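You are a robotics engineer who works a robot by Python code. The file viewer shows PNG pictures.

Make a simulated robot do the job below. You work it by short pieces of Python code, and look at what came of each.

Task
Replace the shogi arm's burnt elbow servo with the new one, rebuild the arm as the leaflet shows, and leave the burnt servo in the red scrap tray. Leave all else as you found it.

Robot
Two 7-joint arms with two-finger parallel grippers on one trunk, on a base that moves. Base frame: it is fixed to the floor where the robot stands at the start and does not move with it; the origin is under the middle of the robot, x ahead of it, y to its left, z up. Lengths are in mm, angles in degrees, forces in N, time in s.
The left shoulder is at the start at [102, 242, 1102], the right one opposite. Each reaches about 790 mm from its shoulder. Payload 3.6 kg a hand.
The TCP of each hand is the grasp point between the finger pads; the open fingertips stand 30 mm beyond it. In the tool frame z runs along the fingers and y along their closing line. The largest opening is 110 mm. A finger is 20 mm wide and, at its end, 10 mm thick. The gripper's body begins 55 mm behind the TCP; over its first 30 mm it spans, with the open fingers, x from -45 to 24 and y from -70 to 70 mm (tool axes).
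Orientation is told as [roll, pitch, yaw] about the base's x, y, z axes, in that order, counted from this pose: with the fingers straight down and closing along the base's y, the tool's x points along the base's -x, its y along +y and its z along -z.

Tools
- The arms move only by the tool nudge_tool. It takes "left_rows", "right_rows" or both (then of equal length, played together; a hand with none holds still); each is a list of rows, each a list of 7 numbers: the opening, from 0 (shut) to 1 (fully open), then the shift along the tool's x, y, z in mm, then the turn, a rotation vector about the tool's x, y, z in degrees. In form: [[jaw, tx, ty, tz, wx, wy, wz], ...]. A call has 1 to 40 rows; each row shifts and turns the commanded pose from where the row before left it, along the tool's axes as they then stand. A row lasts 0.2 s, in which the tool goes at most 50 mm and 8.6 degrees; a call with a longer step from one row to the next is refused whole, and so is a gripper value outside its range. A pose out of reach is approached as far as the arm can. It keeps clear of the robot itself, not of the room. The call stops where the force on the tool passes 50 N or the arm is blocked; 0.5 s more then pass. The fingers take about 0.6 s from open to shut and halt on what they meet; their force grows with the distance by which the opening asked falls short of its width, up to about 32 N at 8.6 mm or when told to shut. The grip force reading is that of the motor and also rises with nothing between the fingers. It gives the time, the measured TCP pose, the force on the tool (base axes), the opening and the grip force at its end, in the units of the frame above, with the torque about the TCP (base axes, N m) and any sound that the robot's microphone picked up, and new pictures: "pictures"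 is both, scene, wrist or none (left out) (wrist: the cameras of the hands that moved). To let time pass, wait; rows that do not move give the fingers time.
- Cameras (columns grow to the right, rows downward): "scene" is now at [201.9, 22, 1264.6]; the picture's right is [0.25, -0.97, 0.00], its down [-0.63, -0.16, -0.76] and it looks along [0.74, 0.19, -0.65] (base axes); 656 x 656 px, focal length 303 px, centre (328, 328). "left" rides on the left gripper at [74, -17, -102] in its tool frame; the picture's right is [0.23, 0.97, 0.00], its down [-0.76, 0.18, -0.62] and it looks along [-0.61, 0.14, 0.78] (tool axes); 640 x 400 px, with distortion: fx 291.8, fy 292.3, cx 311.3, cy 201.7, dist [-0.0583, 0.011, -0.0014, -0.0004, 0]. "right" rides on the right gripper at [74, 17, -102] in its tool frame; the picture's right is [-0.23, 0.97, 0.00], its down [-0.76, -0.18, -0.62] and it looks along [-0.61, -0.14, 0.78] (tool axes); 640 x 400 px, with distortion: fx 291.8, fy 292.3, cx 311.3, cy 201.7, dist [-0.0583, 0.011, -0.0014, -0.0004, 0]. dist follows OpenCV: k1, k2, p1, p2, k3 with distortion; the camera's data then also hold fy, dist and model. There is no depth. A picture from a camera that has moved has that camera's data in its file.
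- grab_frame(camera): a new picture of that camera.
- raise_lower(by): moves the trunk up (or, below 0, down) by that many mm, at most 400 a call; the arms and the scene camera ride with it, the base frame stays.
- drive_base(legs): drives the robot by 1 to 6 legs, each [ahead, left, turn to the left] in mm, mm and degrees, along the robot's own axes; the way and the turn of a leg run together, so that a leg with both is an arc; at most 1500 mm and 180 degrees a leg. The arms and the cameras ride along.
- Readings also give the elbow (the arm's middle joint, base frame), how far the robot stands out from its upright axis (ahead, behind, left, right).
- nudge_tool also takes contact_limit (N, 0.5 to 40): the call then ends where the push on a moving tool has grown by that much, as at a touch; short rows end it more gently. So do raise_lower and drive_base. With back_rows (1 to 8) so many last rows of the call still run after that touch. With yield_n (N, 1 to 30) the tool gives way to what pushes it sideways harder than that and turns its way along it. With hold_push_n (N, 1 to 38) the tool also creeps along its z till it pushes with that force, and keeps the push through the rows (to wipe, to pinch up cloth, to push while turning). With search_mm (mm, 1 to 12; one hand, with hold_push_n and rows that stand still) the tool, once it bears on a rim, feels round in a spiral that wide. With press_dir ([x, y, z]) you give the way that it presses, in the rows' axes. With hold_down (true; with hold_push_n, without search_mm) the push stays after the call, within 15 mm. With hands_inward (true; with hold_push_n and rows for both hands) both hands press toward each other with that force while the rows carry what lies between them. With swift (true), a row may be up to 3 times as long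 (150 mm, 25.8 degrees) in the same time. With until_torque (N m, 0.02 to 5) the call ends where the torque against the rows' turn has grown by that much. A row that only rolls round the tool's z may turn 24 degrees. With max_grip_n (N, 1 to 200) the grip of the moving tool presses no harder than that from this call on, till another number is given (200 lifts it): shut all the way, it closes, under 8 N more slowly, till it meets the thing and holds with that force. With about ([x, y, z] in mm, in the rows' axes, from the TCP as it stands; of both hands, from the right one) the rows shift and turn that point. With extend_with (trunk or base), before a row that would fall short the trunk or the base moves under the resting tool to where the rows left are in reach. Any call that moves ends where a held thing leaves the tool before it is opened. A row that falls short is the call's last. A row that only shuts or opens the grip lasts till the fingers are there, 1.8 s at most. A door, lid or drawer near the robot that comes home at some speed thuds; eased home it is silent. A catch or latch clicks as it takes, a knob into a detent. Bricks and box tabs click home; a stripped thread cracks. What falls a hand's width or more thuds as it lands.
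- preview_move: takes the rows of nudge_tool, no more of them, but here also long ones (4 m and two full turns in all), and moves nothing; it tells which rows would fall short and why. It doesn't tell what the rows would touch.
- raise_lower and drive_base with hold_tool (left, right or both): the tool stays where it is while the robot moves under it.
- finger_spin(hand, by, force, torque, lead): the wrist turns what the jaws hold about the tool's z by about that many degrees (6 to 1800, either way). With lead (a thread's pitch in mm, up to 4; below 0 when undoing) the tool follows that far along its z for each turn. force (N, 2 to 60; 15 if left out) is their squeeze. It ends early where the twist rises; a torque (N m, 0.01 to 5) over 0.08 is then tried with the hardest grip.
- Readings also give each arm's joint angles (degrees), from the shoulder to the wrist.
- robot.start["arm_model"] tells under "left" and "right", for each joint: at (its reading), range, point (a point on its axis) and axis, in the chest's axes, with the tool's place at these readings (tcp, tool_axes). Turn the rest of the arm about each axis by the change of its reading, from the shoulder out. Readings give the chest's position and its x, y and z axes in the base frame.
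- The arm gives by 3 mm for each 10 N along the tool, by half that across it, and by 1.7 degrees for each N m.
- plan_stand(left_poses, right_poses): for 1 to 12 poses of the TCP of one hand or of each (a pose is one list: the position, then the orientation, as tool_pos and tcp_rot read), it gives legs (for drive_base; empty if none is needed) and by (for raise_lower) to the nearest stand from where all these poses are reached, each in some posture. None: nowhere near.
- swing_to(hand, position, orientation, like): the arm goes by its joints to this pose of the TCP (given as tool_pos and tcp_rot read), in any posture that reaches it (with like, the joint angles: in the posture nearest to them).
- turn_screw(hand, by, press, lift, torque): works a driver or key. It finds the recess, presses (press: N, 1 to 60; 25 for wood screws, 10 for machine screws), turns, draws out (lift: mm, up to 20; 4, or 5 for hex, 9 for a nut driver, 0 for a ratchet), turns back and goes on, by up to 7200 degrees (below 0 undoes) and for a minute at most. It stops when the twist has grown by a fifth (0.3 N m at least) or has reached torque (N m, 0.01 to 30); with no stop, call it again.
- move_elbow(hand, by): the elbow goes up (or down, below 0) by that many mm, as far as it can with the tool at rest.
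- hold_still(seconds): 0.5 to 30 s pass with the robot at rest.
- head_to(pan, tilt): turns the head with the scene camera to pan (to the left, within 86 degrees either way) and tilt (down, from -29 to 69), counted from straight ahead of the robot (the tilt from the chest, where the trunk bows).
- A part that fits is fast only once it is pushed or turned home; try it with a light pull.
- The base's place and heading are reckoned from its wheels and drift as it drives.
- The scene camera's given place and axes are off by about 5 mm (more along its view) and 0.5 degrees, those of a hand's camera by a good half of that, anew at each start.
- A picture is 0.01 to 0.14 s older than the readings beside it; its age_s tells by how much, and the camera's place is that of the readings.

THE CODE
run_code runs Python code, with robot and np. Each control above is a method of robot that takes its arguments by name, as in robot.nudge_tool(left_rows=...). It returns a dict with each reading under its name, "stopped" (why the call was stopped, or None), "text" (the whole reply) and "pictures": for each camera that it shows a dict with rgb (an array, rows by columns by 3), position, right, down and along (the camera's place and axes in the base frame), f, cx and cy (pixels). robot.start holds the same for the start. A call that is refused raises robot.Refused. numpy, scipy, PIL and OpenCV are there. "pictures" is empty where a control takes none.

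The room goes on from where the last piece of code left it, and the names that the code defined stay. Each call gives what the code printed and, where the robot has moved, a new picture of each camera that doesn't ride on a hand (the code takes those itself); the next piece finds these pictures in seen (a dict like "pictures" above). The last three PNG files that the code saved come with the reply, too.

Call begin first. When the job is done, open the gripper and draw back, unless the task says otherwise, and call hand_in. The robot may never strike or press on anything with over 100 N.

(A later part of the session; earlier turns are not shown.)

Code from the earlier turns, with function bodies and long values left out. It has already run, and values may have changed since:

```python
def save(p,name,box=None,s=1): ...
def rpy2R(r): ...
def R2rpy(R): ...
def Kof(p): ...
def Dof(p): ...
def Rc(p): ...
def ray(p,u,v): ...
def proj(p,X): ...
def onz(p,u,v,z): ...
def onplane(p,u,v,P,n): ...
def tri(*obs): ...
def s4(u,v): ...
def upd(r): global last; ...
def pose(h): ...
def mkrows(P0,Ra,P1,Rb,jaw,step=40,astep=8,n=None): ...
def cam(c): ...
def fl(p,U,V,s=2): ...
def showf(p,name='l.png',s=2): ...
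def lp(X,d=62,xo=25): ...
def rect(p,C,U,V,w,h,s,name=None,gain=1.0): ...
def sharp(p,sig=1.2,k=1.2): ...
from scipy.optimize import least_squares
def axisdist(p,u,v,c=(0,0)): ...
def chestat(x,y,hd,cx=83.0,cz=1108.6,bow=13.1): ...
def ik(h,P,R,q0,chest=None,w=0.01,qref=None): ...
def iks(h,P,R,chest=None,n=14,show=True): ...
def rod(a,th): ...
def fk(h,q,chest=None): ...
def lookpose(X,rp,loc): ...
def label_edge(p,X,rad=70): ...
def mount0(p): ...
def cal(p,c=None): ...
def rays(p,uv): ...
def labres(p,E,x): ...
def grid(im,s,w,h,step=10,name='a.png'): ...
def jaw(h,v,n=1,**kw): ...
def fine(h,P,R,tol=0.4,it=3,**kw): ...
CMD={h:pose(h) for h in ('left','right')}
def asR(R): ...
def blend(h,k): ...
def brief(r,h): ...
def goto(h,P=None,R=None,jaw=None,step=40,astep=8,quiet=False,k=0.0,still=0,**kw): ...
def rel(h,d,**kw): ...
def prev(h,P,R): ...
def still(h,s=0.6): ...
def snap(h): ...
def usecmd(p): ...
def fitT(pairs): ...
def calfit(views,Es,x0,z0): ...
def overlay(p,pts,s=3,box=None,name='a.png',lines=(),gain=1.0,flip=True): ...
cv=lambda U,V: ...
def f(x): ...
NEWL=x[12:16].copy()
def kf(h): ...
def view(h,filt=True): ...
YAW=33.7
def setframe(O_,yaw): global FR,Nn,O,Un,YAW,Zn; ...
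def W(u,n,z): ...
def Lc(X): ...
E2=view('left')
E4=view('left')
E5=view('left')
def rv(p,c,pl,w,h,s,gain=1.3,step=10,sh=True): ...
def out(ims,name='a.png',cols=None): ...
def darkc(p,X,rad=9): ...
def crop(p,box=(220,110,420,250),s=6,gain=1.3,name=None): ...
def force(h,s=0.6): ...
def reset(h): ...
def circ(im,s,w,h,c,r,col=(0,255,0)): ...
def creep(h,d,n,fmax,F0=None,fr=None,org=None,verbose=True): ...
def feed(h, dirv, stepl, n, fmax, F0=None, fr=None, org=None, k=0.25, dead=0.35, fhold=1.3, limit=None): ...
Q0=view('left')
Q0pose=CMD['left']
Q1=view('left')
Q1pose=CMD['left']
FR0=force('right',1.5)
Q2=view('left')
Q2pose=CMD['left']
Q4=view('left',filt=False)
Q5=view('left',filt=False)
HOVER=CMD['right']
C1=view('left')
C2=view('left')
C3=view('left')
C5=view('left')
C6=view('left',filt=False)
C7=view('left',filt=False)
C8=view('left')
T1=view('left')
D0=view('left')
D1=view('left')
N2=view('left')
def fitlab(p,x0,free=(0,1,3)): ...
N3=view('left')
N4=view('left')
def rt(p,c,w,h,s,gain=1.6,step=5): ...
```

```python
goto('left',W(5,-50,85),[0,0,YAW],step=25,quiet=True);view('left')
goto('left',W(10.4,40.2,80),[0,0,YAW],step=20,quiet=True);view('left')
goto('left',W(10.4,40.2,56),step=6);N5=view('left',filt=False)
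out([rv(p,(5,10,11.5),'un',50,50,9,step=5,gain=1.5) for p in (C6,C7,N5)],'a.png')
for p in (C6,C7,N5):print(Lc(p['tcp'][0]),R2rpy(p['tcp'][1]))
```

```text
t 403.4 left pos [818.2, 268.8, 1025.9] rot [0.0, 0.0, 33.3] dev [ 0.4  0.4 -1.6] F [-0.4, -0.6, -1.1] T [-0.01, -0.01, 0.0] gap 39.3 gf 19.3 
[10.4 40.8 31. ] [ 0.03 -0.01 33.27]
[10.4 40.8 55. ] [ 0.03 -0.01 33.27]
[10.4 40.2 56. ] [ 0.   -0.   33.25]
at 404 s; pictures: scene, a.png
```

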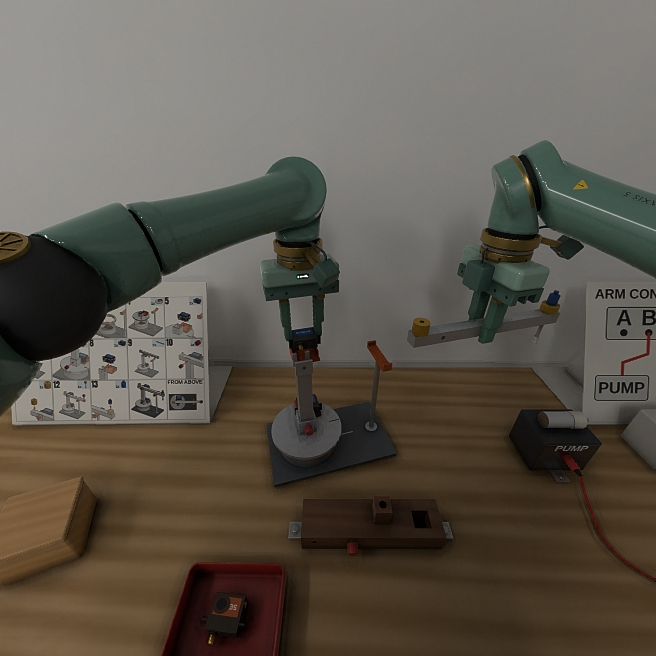

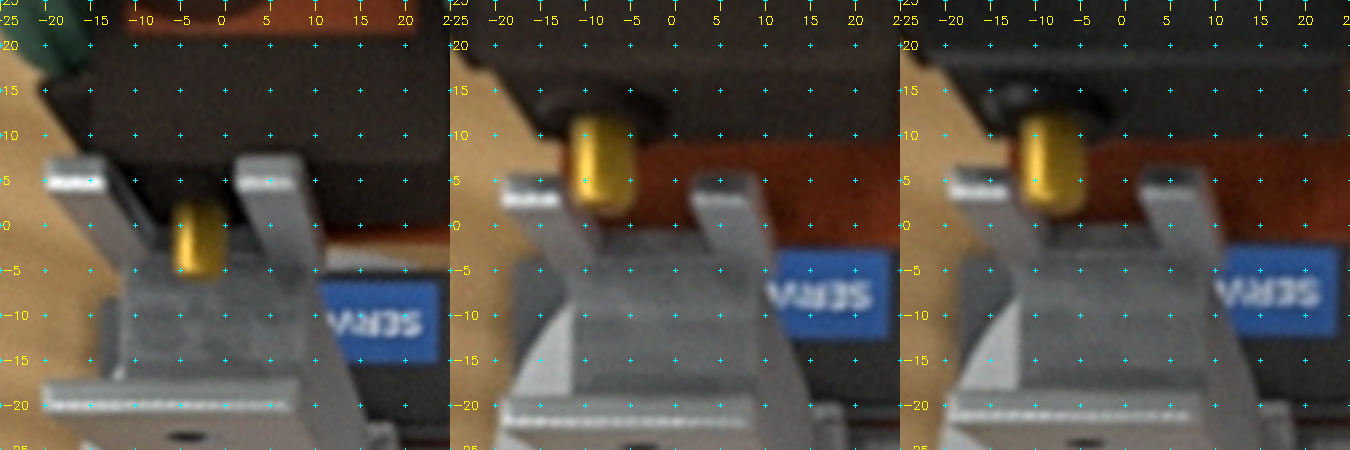

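```python
goto('left',W(10.7,39.7,56),quiet=True,still=3)
FS0=force('left',2.0);print(FS0)
ok=feed('left',-Zn,1.2,13,1.6,F0=FS0,dead=0.5,fhold=1.0,limit=14.4)
N6=view('left',filt=False);crop(N6,(230,90,420,250),6,1.5,'a.png');
```

```text
[-0.23 -0.12 -0.56]
1 cmd [10.7 39.7 54.8] meas [10.2 39.4 54.6] F [0.2 0.3 0.2] T [-0.04 -0.   -0.01] 
2 cmd [10.7 39.7 53.6] meas [10.  39.2 53.1] F [0.1 0.2 0.2] T [0.04 0.   0.01] 
3 cmd [10.7 39.7 52.4] meas [10.6 39.2 50.7] F [-0.1  0.1  0.1] T [0. 0. 0.] 
4 cmd [10.7 39.7 51.2] meas [ 9.6 39.7 49.9] F [ 0.2  0.3 -0.2] T [0.02 0.02 0.  ] 
5 cmd [10.7 39.7 50. ] meas [10.  39.1 50.2] F [0.1 0.2 0. ] T [-0.    0.05  0.01] 
6 cmd [10.7 39.7 48.8] meas [10.2 38.7 48.5] F [ 0.3  0.2 -0.3] T [ 0.04 -0.01 -0.01] 
7 cmd [10.7 39.7 47.6] meas [10.5 38.7 47.5] F [0.  0.5 0.1] T [ 0.01 -0.01  0.02] 
8 cmd [10.7 39.8 46.4] meas [11.3 39.2 46.8] F [ 0.2 -0.  -0. ] T [-0.02  0.    0.  ] 
9 cmd [10.7 39.8 45.2] meas [11.3 39.9 45.6] F [ 0.   0.1 -0. ] T [-0.01 -0.03 -0.02] 
10 cmd [10.7 39.8 44. ] meas [10.4 38.9 43.9] F [0.  0.4 0. ] T [-0.    0.04 -0.01] 
11 cmd [10.7 39.8 42.8] meas [11.1 38.6 42.6] F [-0.   0.3  0. ] T [-0.02  0.01  0.01] 
12 cmd [10.7 39.8 41.6] meas [10.6 39.6 41.7] F [0.  0.2 0. ] T [-0.   -0.02 -0.02]
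at 424 s; pictures: scene, a.png
```

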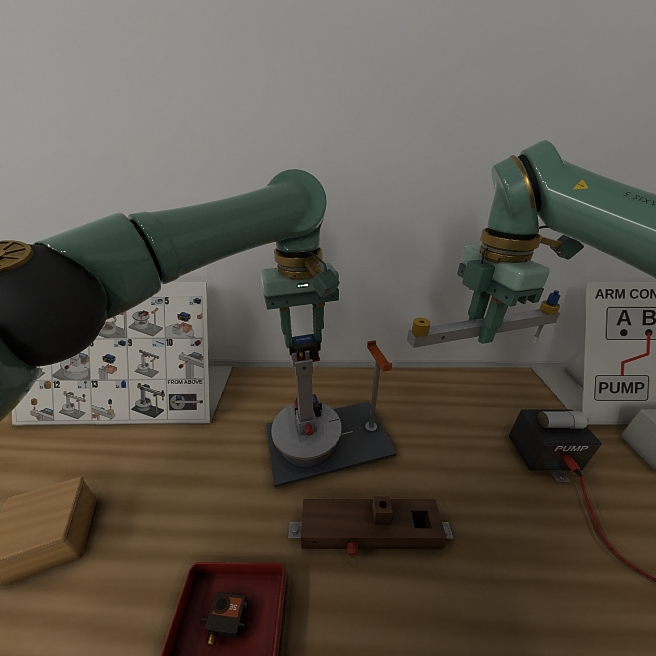

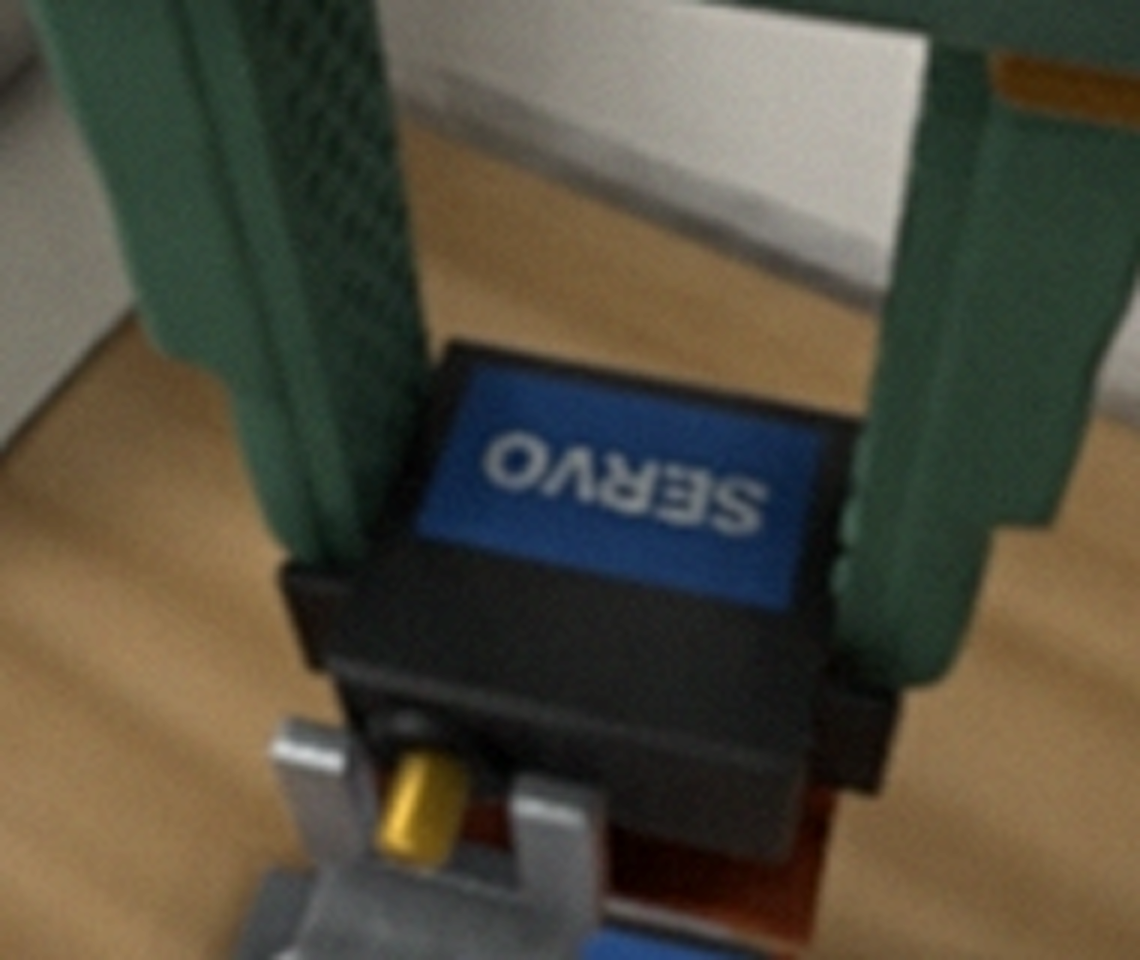

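```python
FS1=FS0+0.12*Nn+0.08*Un
ok=feed('left',-Zn,0.9,16,1.6,F0=FS1,dead=0.5,fhold=1.0,limit=11.4)
N7=view('left',filt=False);out([crop(p,(230,90,420,250),4,1.5) for p in (C6,N7)])
```

```text
1 cmd [10.7 39.8 40.7] meas [10.1 39.4 41.7] F [-0.1  0.2  0.1] T [-0.02 -0.02  0.04] 
2 cmd [10.7 39.8 39.8] meas [10.5 40.2 39.6] F [0.  0.3 0.2] T [-0.03  0.03  0.  ] 
3 cmd [10.7 39.8 38.9] meas [10.8 39.3 40.2] F [ 0.1  0.2 -0.4] T [0.01 0.04 0.01] 
4 cmd [10.7 39.8 38. ] meas [10.4 39.3 36.7] F [ 0.   0.1 -0. ] T [0.01 0.01 0.02] 
5 cmd [10.7 39.8 37.1] meas [10.5 39.3 36.8] F [ 0.1  0.3 -0.2] T [0.02 0.01 0.01] 
6 cmd [10.7 39.8 36.2] meas [ 9.6 39.2 36.7] F [ 0.   0.2 -0.1] T [0.02 0.03 0.  ] 
7 cmd [10.7 39.8 35.3] meas [ 9.3 39.3 34.6] F [0.  0.1 0.2] T [ 0.04  0.   -0.03] 
8 cmd [10.7 39.8 34.4] meas [ 9.7 39.5 34.5] F [ 0.  -0.2  0.1] T [ 0.01  0.01 -0.05] 
9 cmd [10.7 39.8 33.5] meas [ 9.8 38.5 33.2] F [ 0.   0.1 -0.1] T [-0.01 -0.    0.03] 
10 cmd [10.7 39.8 32.6] meas [10.7 39.2 31.9] F [-0.   0.   0.1] T [ 0.02  0.01 -0.01] 
11 cmd [10.7 39.8 31.7] meas [10.3 37.9 31.5] F [-0.   0.4  0.4] T [-0.02  0.02 -0.03] 
12 cmd [10.7 39.8 30.8] meas [10.4 37.5 31.4] F [0.  0.4 2.5] T [-0.04  0.05 -0.04]
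at 441 s; pictures: scene, a.png
```

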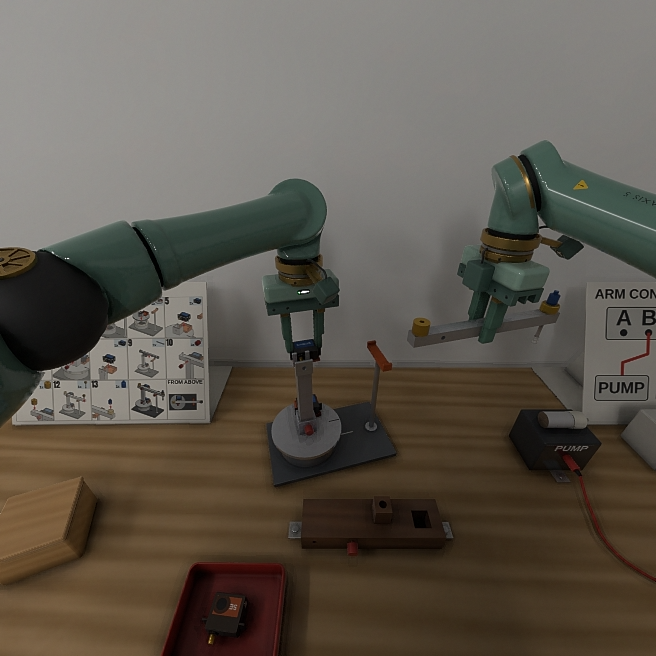

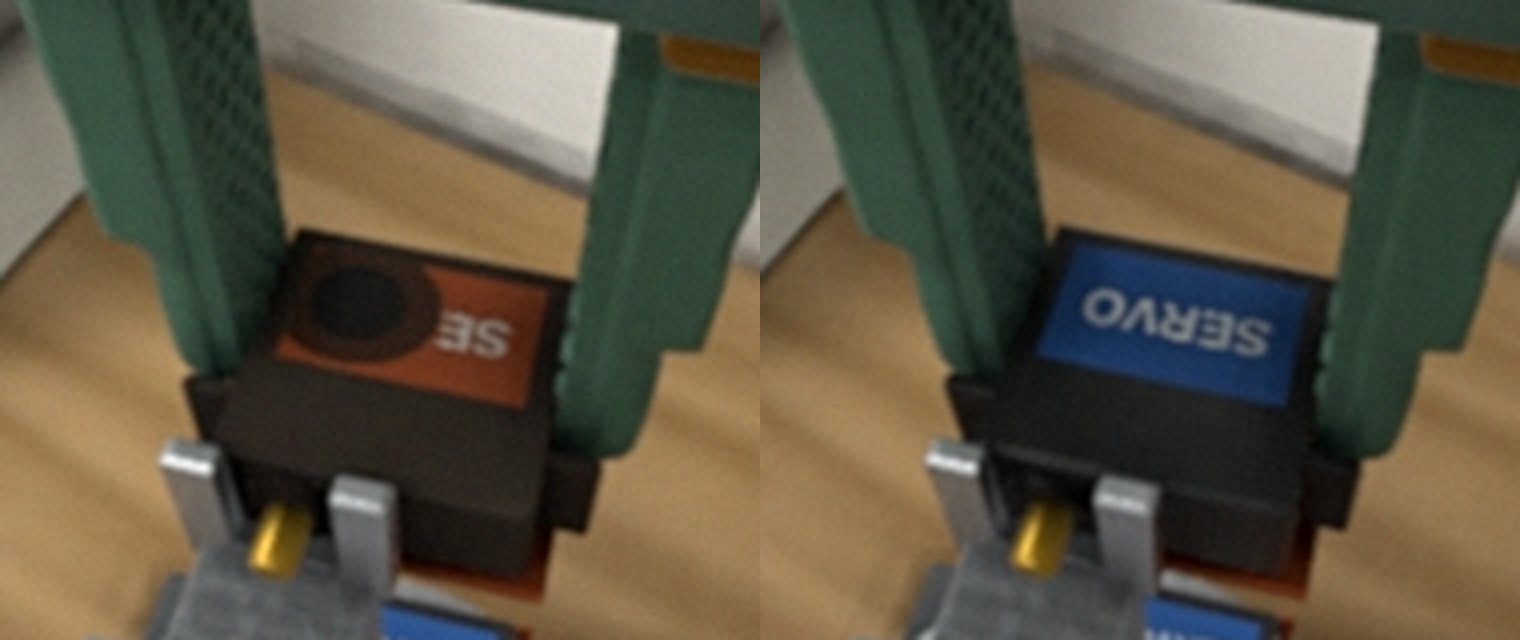

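```python
rel('left',0.4*Zn,quiet=True,still=2)
jaw('left',0.5)
goto('left',W(11,37.5,55),[0,0,YAW],step=6,quiet=True);D2=view('left')
goto('left',W(11,10,80),[0,0,YAW],jaw=1.0,quiet=True)
goto('left',E4['tcp'][0],E4['tcp'][1],quiet=True);D3=view('left')
goto('left',W(-40,15,80),[0,-30,YAW-90],quiet=True)
goto('left',E5['tcp'][0],E5['tcp'][1],quiet=True);D4=view('left')
out([rv(p,(10,20,11.5),'un',80,90,5.5,step=5) for p in (E4,C2,D3,E2,C1,D2)],'a.png',3)
out([rv(p,(-12,20,0),'nz',90,50,7,gain=1.8,step=5) for p in (C3,D4)],'b.png')
```

```text
t 441.8 left pos [817.1, 267.8, 1003.1] rot [-0.1, 0.2, 33.4] dev [-0.6 -0.1  0.4] F [-0.2, -0.32, 0.7] T [0.01, 0.0, 0.03] gap 55.2 gf 0.0
at 450 s; pictures: scene, a.png, b.png
```

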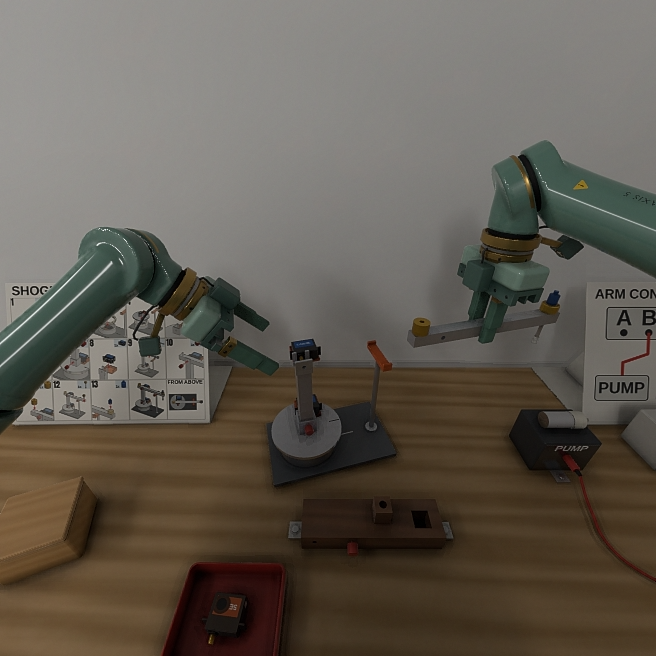

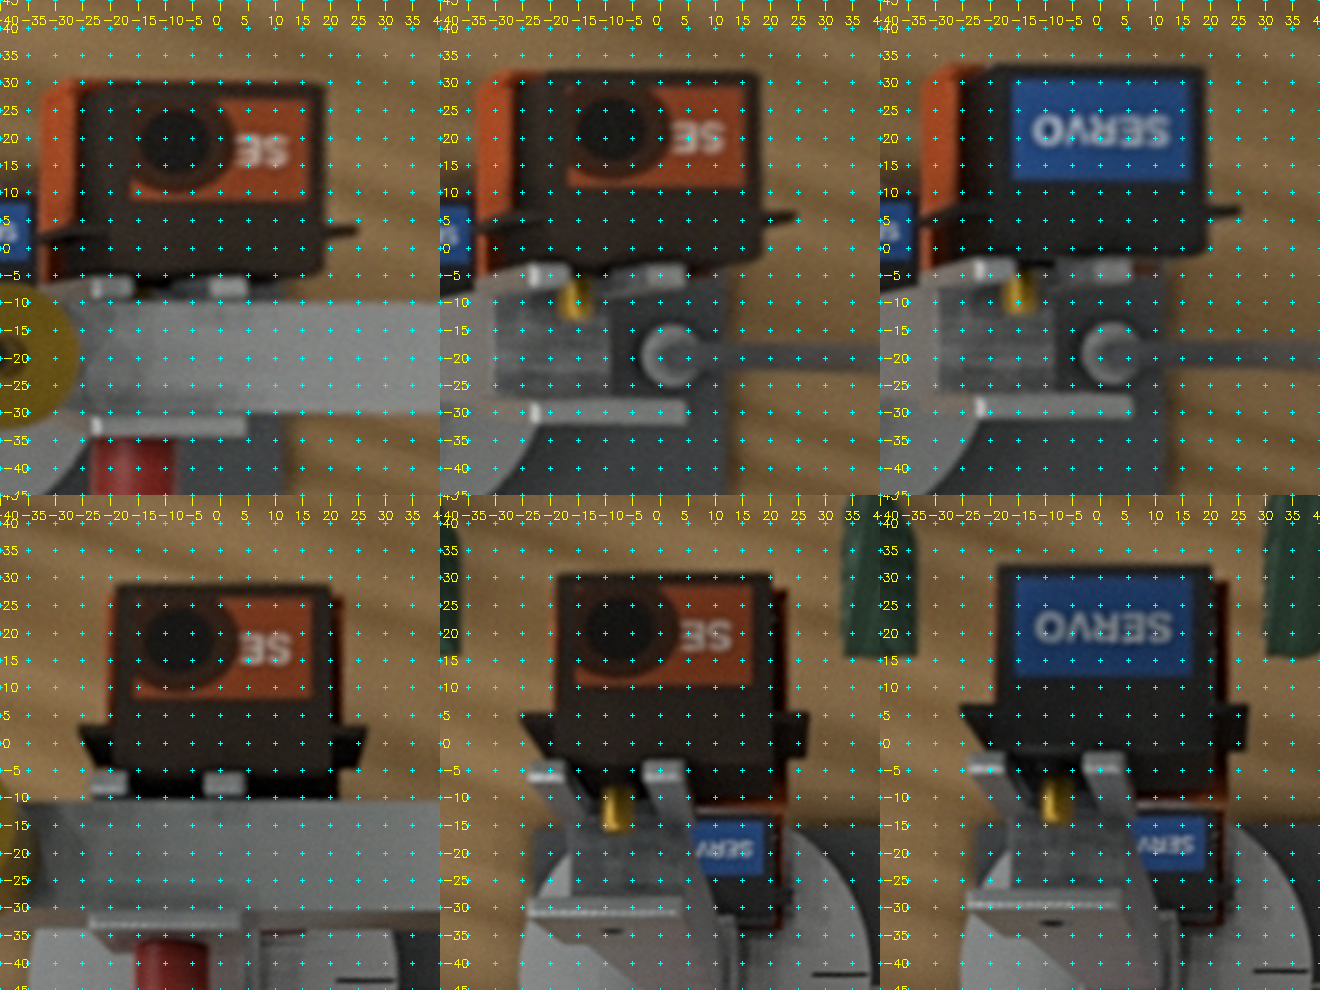

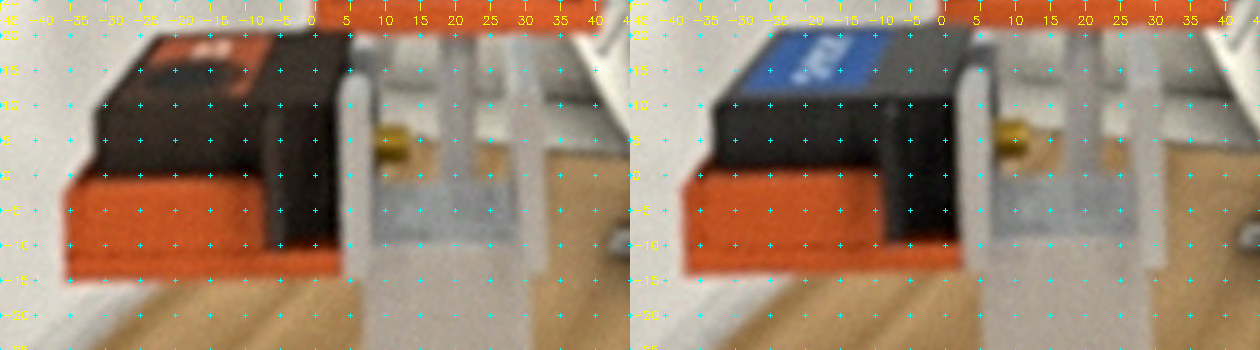

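```python
goto('left',W(-100,15,55),[0,-45,YAW-90],quiet=True)
goto('right',HOVER[0]+25*Zn+2.8*Nn,HOVER[1],step=12);still('right')
goto('right',HOVER[0]+2.8*Nn-6*Zn,HOVER[1],step=5);G0=view('right',filt=False)
goto('left',W(-90,19.5,45),[0,-45,YAW-90],quiet=True);G1=view('left')
print(Lc(G1['position']),Lc(CMD['right'][0]))
out([rv(G1,(-14,0,10),'nz',70,80,9,gain=1.6,step=5),rv(G1,(-45,0,10),'nz',70,80,9,gain=1.6,step=5)],'a.png')
crop(G0,(230,90,430,260),5,1.4,'b.png');
```

```text
t 455.1 right pos [820.7, 193.1, 1044.2] rot [0.0, -0.2, 123.5] dev [-1.2 -0.6 -0.7] F [0.1, -0.6, -2.3] T [0.04, 0.0, 0.02] gap 19.9 gf 31.7 
t 455.7 right pos [820.5, 193.4, 1044.1] rot [0.0, -0.2, 123.6] dev [-1.4 -0.3 -0.8] F [-0.04, -0.17, -2.21] T [0.02, 0.02, -0.01] gap 19.9 gf 32.0 
t 457.4 right pos [822.0, 192.5, 1014.1] rot [0.0, -0.1, 123.5] dev [ 0.1 -1.2  0.2] F [-0.5, -0.3, -2.0] T [0.0, 0.04, -0.01] gap 19.9 gf 31.4 
[-223.2    -0.14   66.68] [75.12  2.62 42.37]
at 459 s; pictures: scene, a.png, b.png
```

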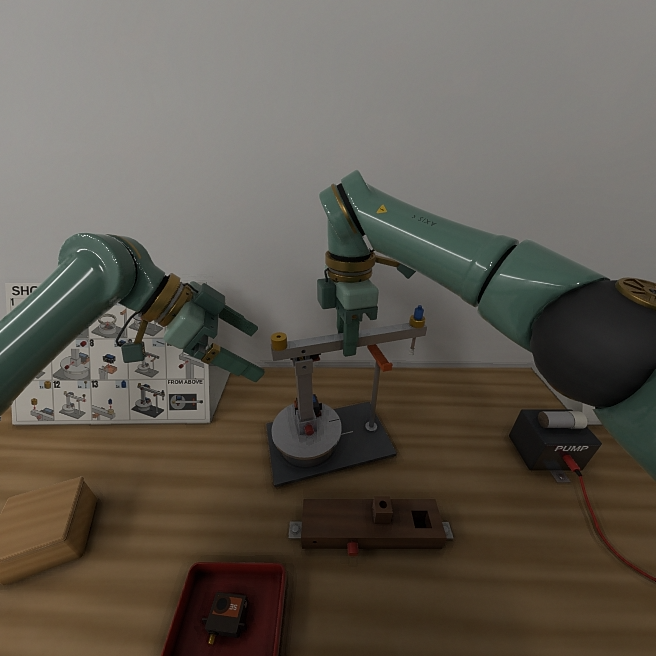

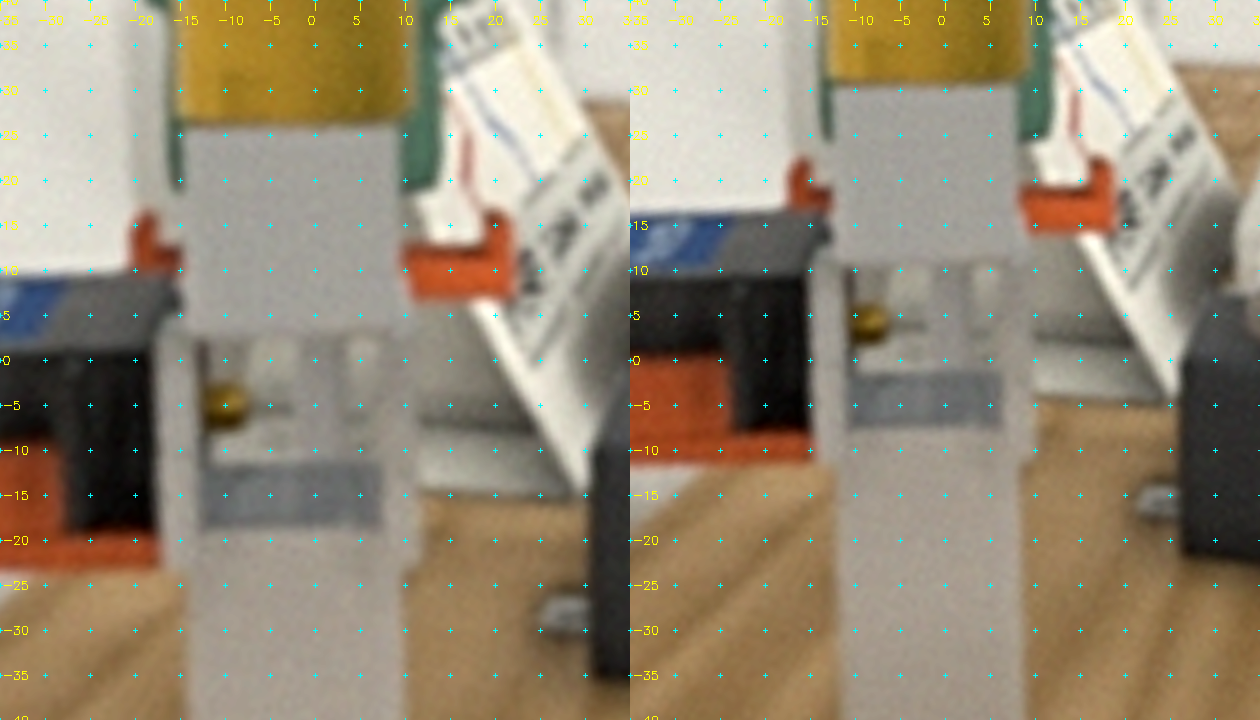

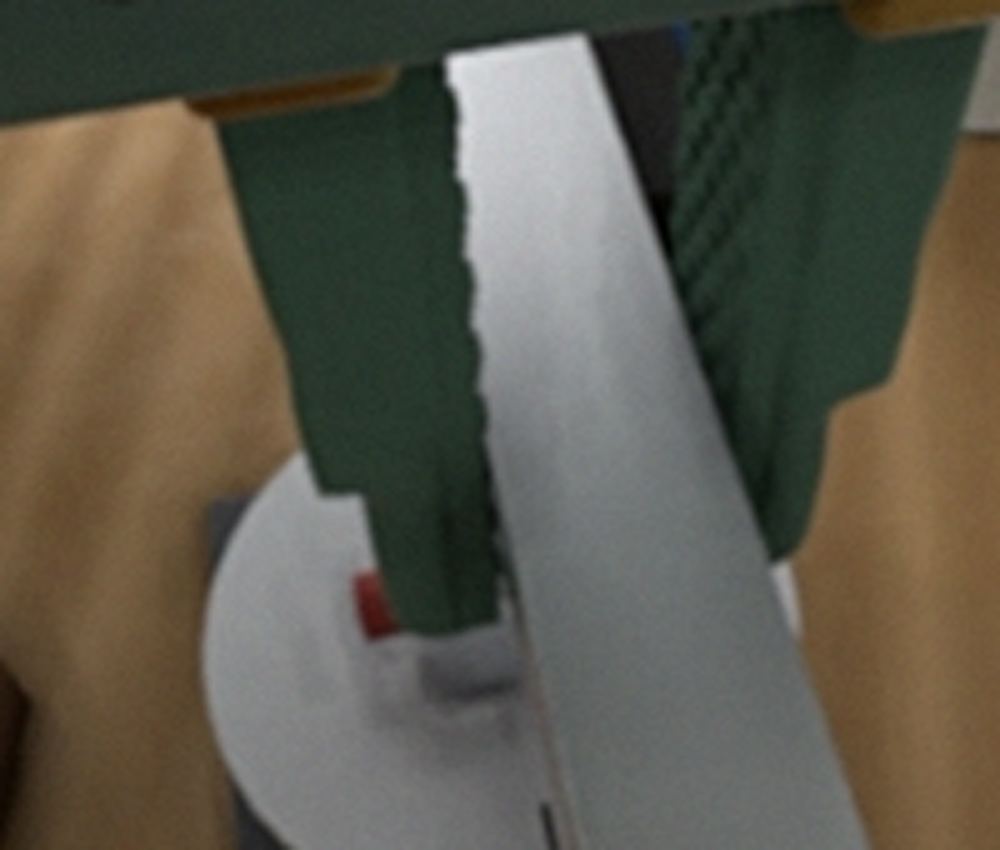

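```python
rel('right',0.8*Nn,quiet=True,still=2)
goto('left',W(-130,-40,70),[0,-45,YAW-60],quiet=True)
goto('left',W(-70,-120,50),[0,-50,YAW-10],quiet=True);view('left')
goto('left',Q2pose[0],Q2pose[1],quiet=True);G2=view('left')
def holes(p,nc,nf,zf):
    a=Lc(onplane(*darkc(p,W(0.5,nc,0.5),6),W(0,nc,0),Nn));b=Lc(onplane(*darkc(p,W(1,nf,zf),6),W(0,nf,0),Nn));print('cheek',a,'forearm',b)
holes(Q5,-12,-10,36.5);holes(G2,-11.2,-7,30.5);holes(Q4,-14,-10,17)
out([rv(p,(80,-8,15),'uz',280,100,5,gain=1.5) for p in (Q5,G2)],'a.png',1)
```

```text
cheek [  1.11 -12.     1.31] forearm [  1.46 -10.    37.77]
cheek [  1.74 -11.2    0.77] forearm [ 1.83 -7.   30.94]
cheek [  1.29 -14.     0.99] forearm [  1.5  -10.    18.25]
at 466 s; pictures: scene, a.png
```

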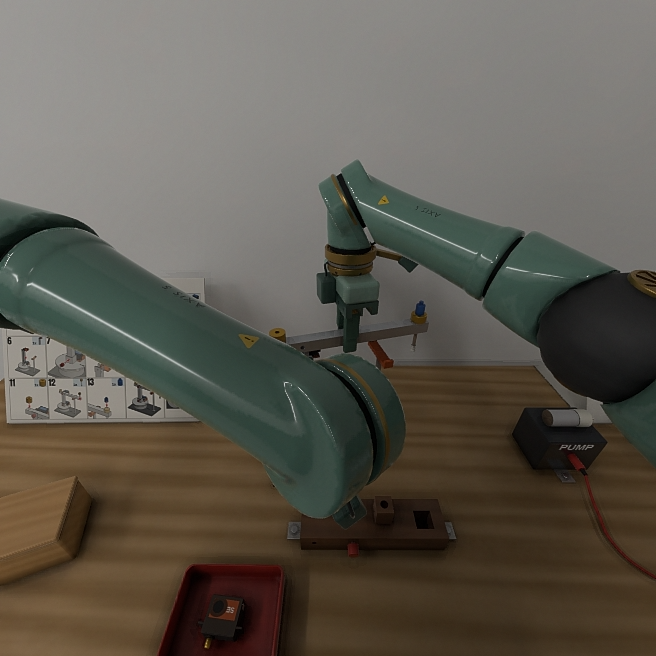

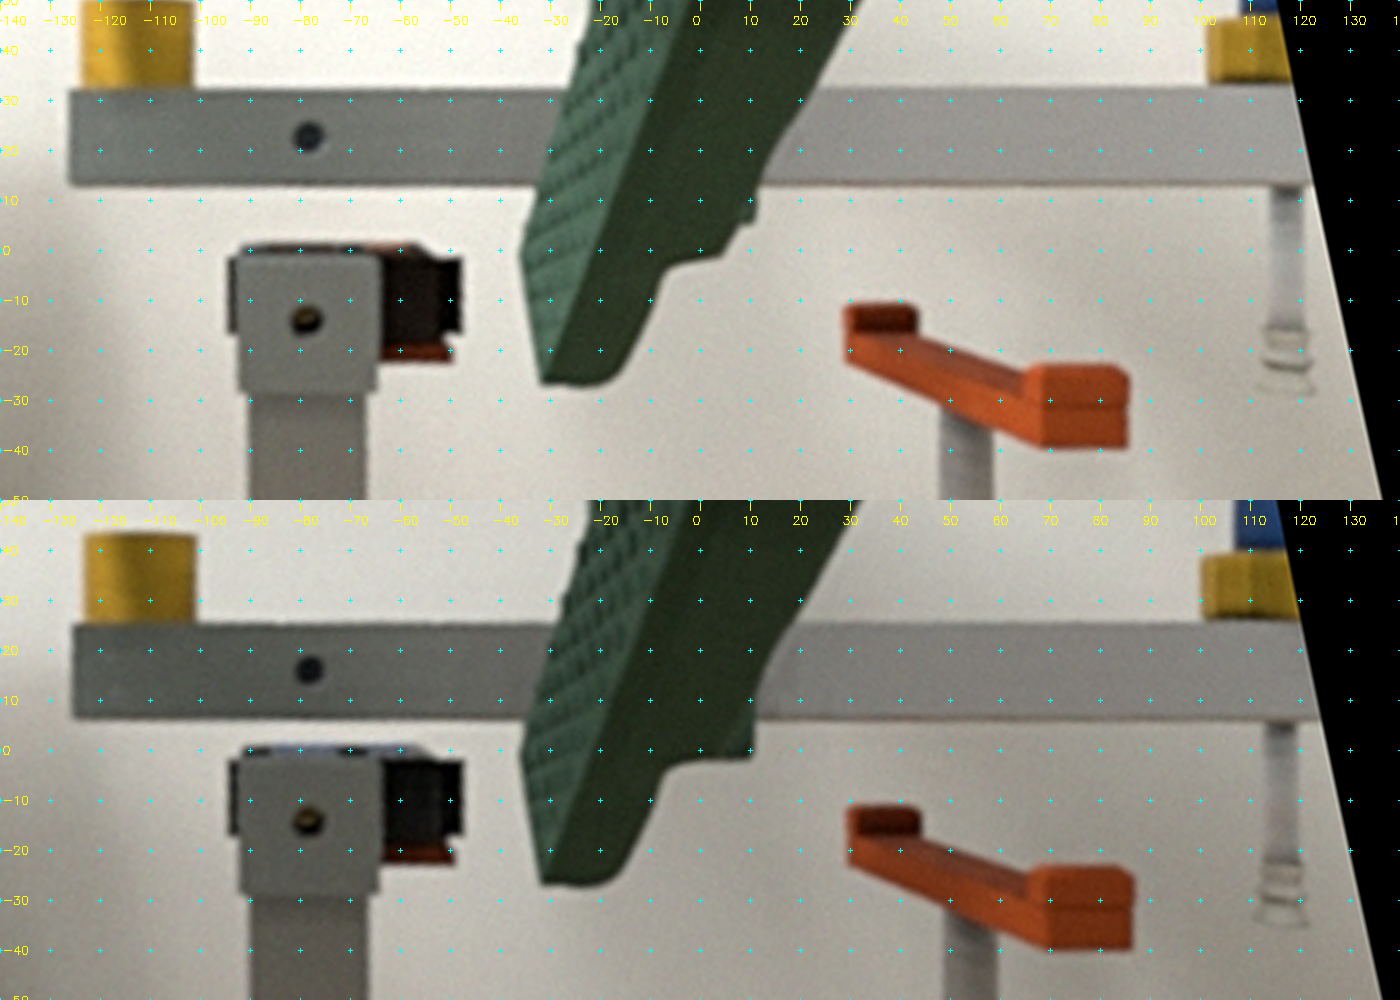

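```python
FWW=force('right',2.0);print(FWW)
rel('right',-5*Zn,step=2,quiet=True)
ok=feed('right',-Zn,1.0,14,1.5,F0=FWW,dead=0.5,fhold=0.9,limit=10.5)
G3=view('left',filt=False)
out([rv(G3,(0,-8,10),'uz',120,70,9,gain=1.6,step=5)],'a.png',1)
```

```text
[-0.05 -0.03 -2.08]
1 cmd [75.1  3.4 36.4] meas [74.4  2.4 38. ] F [ 0.1 -0.   0.1] T [-0.01  0.03  0.01] 
2 cmd [75.1  3.4 35.4] meas [75.   2.  35.6] F [ 0.   0.1 -0.1] T [-0.03  0.02  0.01] 
3 cmd [75.1  3.4 34.4] meas [74.9  2.9 33.5] F [ 0.1  0.2 -0.3] T [-0.03  0.05  0.  ] 
4 cmd [75.1  3.4 33.4] meas [75.4  2.4 34.3] F [ 0.1  0.2 -0.2] T [0.02 0.03 0.02] 
5 cmd [75.1  3.4 32.4] meas [75.2  2.3 32.6] F [ 0.2  0.1 -0.2] T [-0.04  0.04  0.01] 
6 cmd [75.1  3.4 31.4] meas [75.5  1.9 31.1] F [-0.1  0.3  0. ] T [-0.03  0.01  0.01] 
7 cmd [75.1  3.4 30.4] meas [75.5  1.8 30.6] F [0.2 0.3 0. ] T [0.02 0.05 0.03] 
8 cmd [75.1  3.4 29.4] meas [74.3  1.4 29.8] F [ 0.   0.2 -0.4] T [-0.01  0.06  0.03] 
9 cmd [75.1  3.4 28.4] meas [74.6  2.5 29.1] F [-0.1  0.3 -0.6] T [-0.02  0.02 -0.04] 
10 cmd [75.1  3.4 27.4] meas [74.7  2.4 28.6] F [ 0.1  0.2 -0.3] T [0.01 0.03 0.04] 
11 cmd [75.1  3.4 26.9] meas [74.3  2.9 26.7] F [-0.   0.2 -0.2] T [0.01 0.04 0.01]
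at 484 s; pictures: scene, a.png
```

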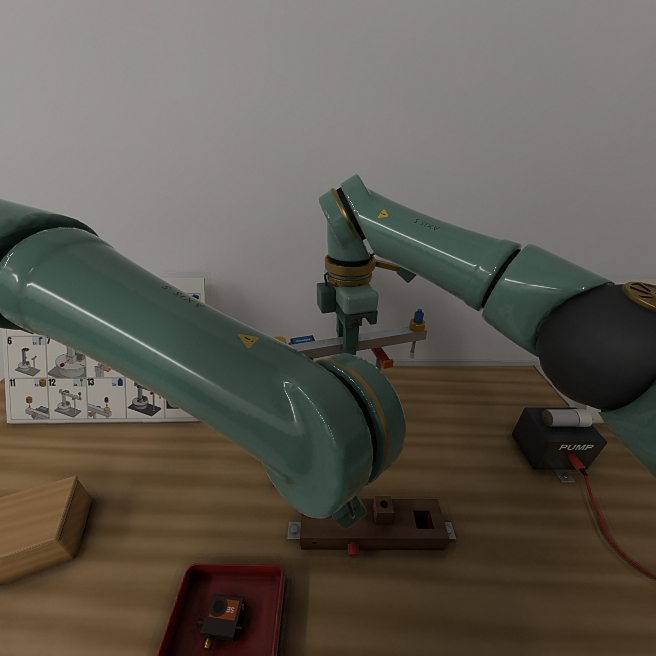

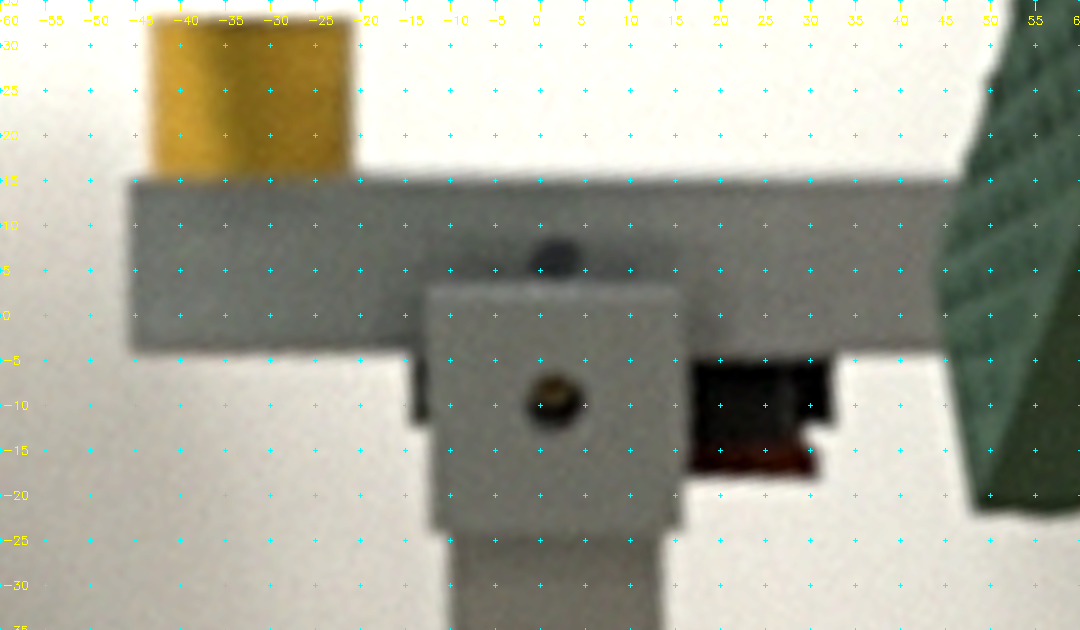

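```python
creep('right',-0.6*Nn,4,1.5,F0=FWW)
ok=feed('right',-Zn,1.0,14,1.5,F0=FWW,dead=0.7,fhold=0.9,limit=11.5)
G4=view('left',filt=False)
out([rv(G4,(0,-8,10),'uz',120,70,9,gain=1.6,step=5)],'a.png',1)
```

```text
1 cmd [75.1  2.8 26.9] meas [74.2  2.9 26.7] F [0.1 0.2 0.2] T [ 0.01  0.04 -0.01] gap 19.9 
2 cmd [75.1  2.2 26.9] meas [75.7  0.6 26.4] F [-0.1  0.3 -0.5] T [-0.01  0.04  0.03] gap 19.9 
3 cmd [75.1  1.6 26.9] meas [75.7  0.6 26.4] F [ 0.   0.2 -0.6] T [-0.03  0.04 -0.01] gap 19.9 
4 cmd [75.1  1.  26.9] meas [76.  -0.6 26.1] F [ 0.  -0.3 -0. ] T [ 0.02  0.03 -0.01] gap 19.9 
1 cmd [75.1  1.  25.9] meas [74.4 -0.5 24.8] F [-0.   0.1 -0.1] T [ 0.01  0.03 -0.02] 
2 cmd [75.1  1.  24.9] meas [74.3 -0.5 24.3] F [0.1 0.2 0. ] T [0.03 0.04 0.01] 
3 cmd [75.1  1.  23.9] meas [73.6 -0.5 24.9] F [ 0.3  0.3 -0.2] T [-0.01  0.03 -0.02] 
4 cmd [75.1  1.  22.9] meas [73.8  0.4 24.4] F [ 0.1 -0.2 -0.4] T [-0.02  0.06 -0.01] 
5 cmd [75.1  1.  21.9] meas [73.9  0.2 23.9] F [ 0.  -0.  -0.4] T [-0.02  0.02 -0.02] 
6 cmd [75.1  1.  20.9] meas [74.6  0.6 20.6] F [ 0.1  0.2 -0.1] T [ 0.01  0.03 -0.01] 
7 cmd [75.1  1.  19.9] meas [73.6 -1.1 19.8] F [-0.1  0.2 -0.2] T [-0.01  0.06  0.01] 
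8 cmd [75.1  1.  18.9] meas [73.6 -1.3 19.3] F [ 0.2 -0.1 -0.2] T [-0.01  0.06  0.01] 
9 cmd [75.1  1.  17.9] meas [74.2 -0.6 16.8] F [ 0.1  0.1 -0.2] T [ 0.01  0.04 -0.02] 
10 cmd [75.1  1.  16.9] meas [74.4 -0.4 16.5] F [-0.1  0.3 -0.1] T [-0.03  0.06  0.  ] 
11 cmd [75.1  1.  15.9] meas [74.4 -0.5 16. ] F [ 0.1  0.  -0.2] T [-0.    0.05  0.  ] 
12 cmd [75.1  1.  15.4] meas [76.1  0.1 16. ] F [-0.1  0.  -0. ] T [ 0.03  0.06 -0.01]
at 505 s; pictures: scene, a.png
```

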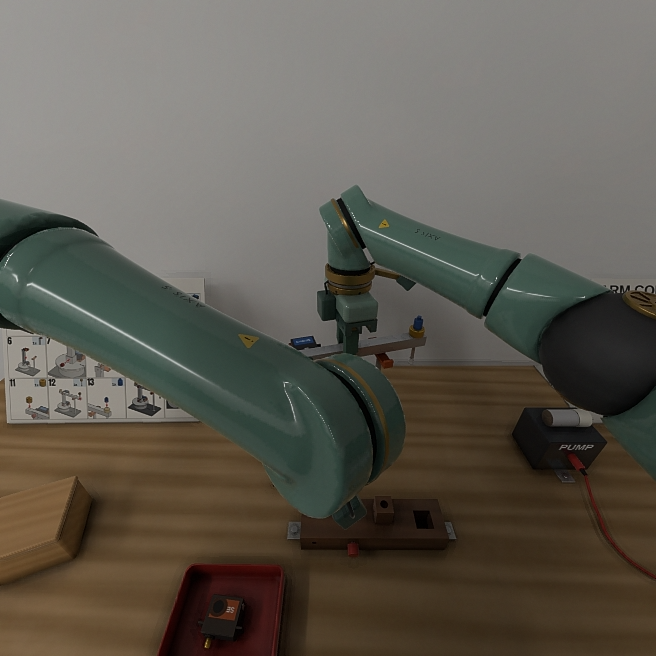

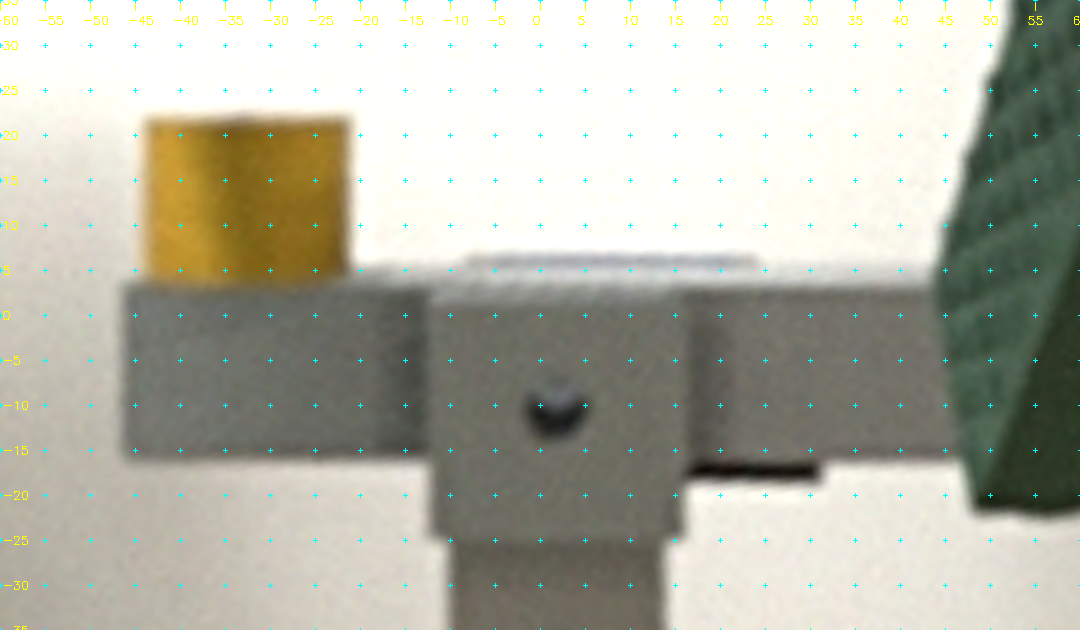

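```python
ok=creep('right',-0.5*Zn,9,2.3,F0=FWW)
G5=view('left',filt=False)
out([rv(p,(80,-10,0),'uz',280,70,5,gain=1.5) for p in (Q2,G5)],'a.png',1)
out([rv(p,(0,-14,0),'uz',36,36,16,gain=1.7,step=5) for p in (Q2,G5)],'b.png')
```

```text
1 cmd [75.1  1.  14.9] meas [75.9  0.4 14.9] F [-0.5 -0.2 -0.2] T [-0.02  0.04  0.02] gap 19.9 
2 cmd [75.1  1.  14.4] meas [75.9  0.4 14.4] F [-0.1  0.1  0. ] T [0.03 0.03 0.02] gap 19.9 
3 cmd [75.1  1.  13.9] meas [74.9  0.2 14.5] F [ 0.2  0.3 -0. ] T [-0.03  0.01  0.01] gap 19.9 
4 cmd [75.1  1.  13.4] meas [74.9  0.2 14. ] F [-0.2  0.3 -0.2] T [0.02 0.05 0.02] gap 19.9 
5 cmd [75.1  1.  12.9] meas [75.5 -1.8 13. ] F [-0.   0.1 -0.1] T [0.01 0.04 0.  ] gap 19.9 
6 cmd [75.1  1.  12.4] meas [75.4 -2.  12.7] F [0.  0.  0.3] T [0.04 0.02 0.02] gap 19.9 
7 cmd [75.1  1.  11.9] meas [75.4  0.3 13.1] F [0.2 0.1 0.8] T [-0.01 -0.04  0.  ] gap 19.9 
8 cmd [75.1  1.  11.4] meas [75.3  0.  13.1] F [-0.   1.   3.7] T [ 0.   -0.04  0.04] gap 19.9
at 515 s; pictures: scene, a.png, b.png
```

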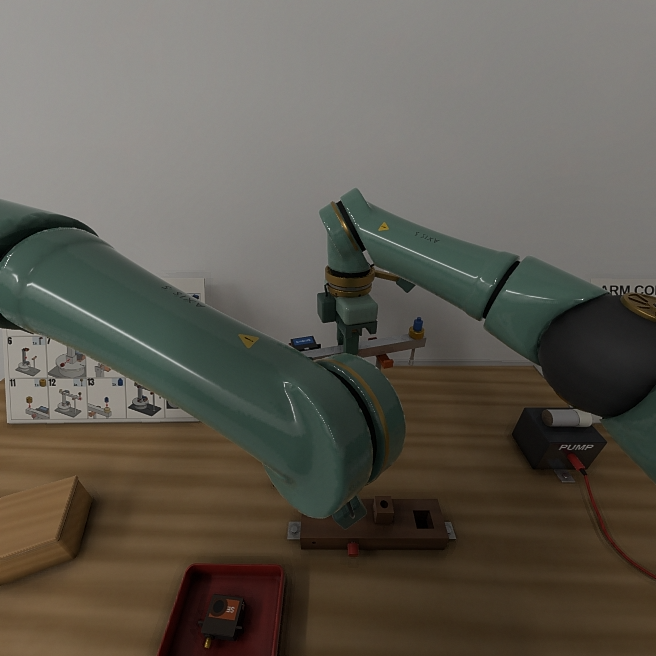

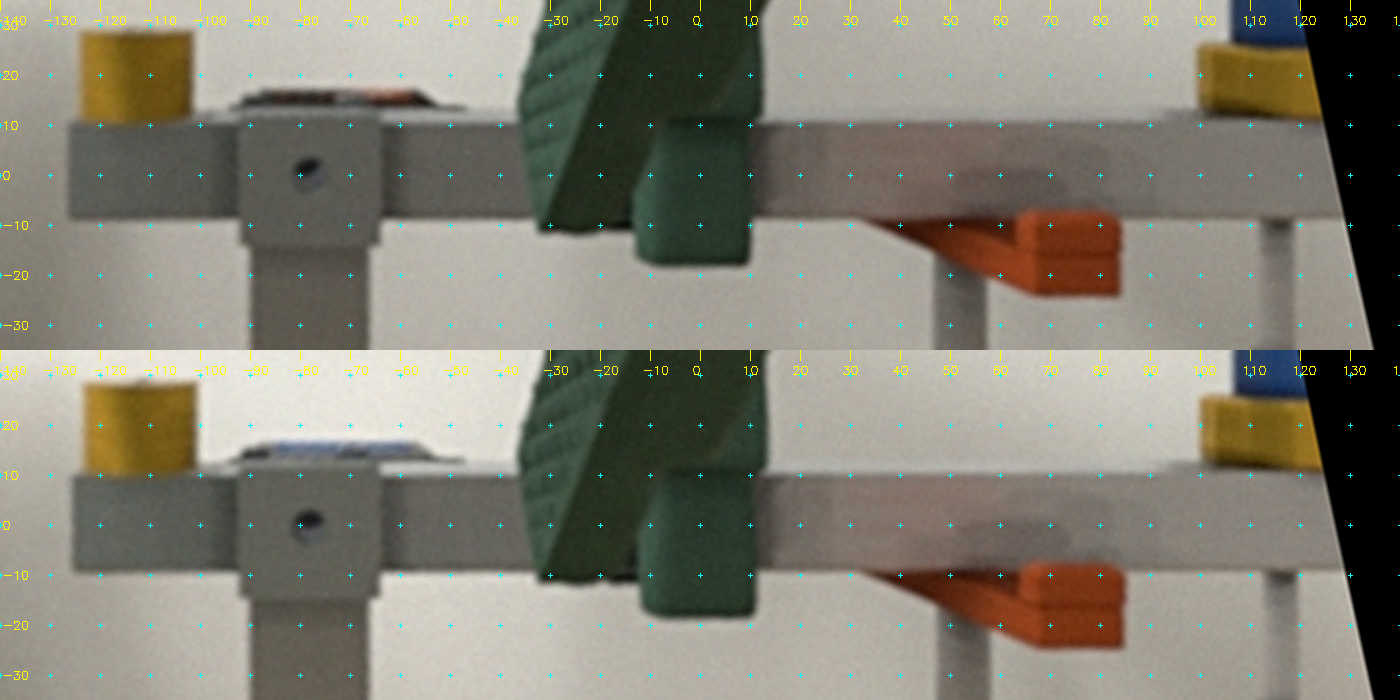

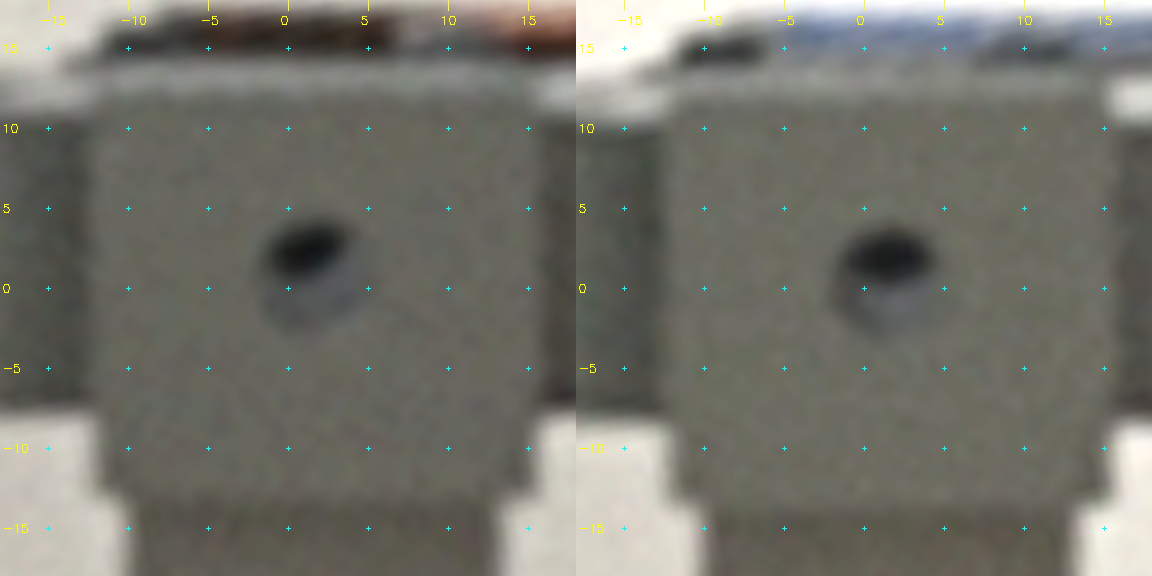

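```python
rel('right',0.25*Zn,quiet=True,still=4);print(FR@(force('right')-FR0))
jaw('right',0.3)
rel('right',20*Zn,step=5,quiet=True);rel('right',70*Zn,step=15,quiet=True)
goto('right',[760,-80,1080],[0,0,170],jaw=0.6);view('right')
G6=view('left',filt=False)
goto('left',Q0pose[0],Q0pose[1],quiet=True);G7=view('left')
goto('left',Q1pose[0],Q1pose[1],quiet=True);G8=view('left')
out([rv(p,(0,-14.2,0),'uz',36,36,12,gain=1.7,step=5) for p in (Q2,Q0,Q1,G6,G7,G8)],'b.png',3)
```

```text
[-0.04  0.68  2.45]
t 517.7 right pos [819.7, 192.1, 984.3] rot [0.0, 0.0, 123.5] dev [-0.8 -0.7  1.2] F [0.24, 0.07, -0.16] T [0.0, -0.03, 0.03] gap 32.6 gf 0.0 
t 522.3 right pos [757.8, -81.7, 1078.8] rot [-0.4, -0.1, 169.9] dev [-2.2 -1.7 -1.2] F [-0.4, -0.5, -1.2] T [0.03, -0.02, -0.01] gap 65.8 gf 0.0
at 527 s; pictures: scene, b.png
```

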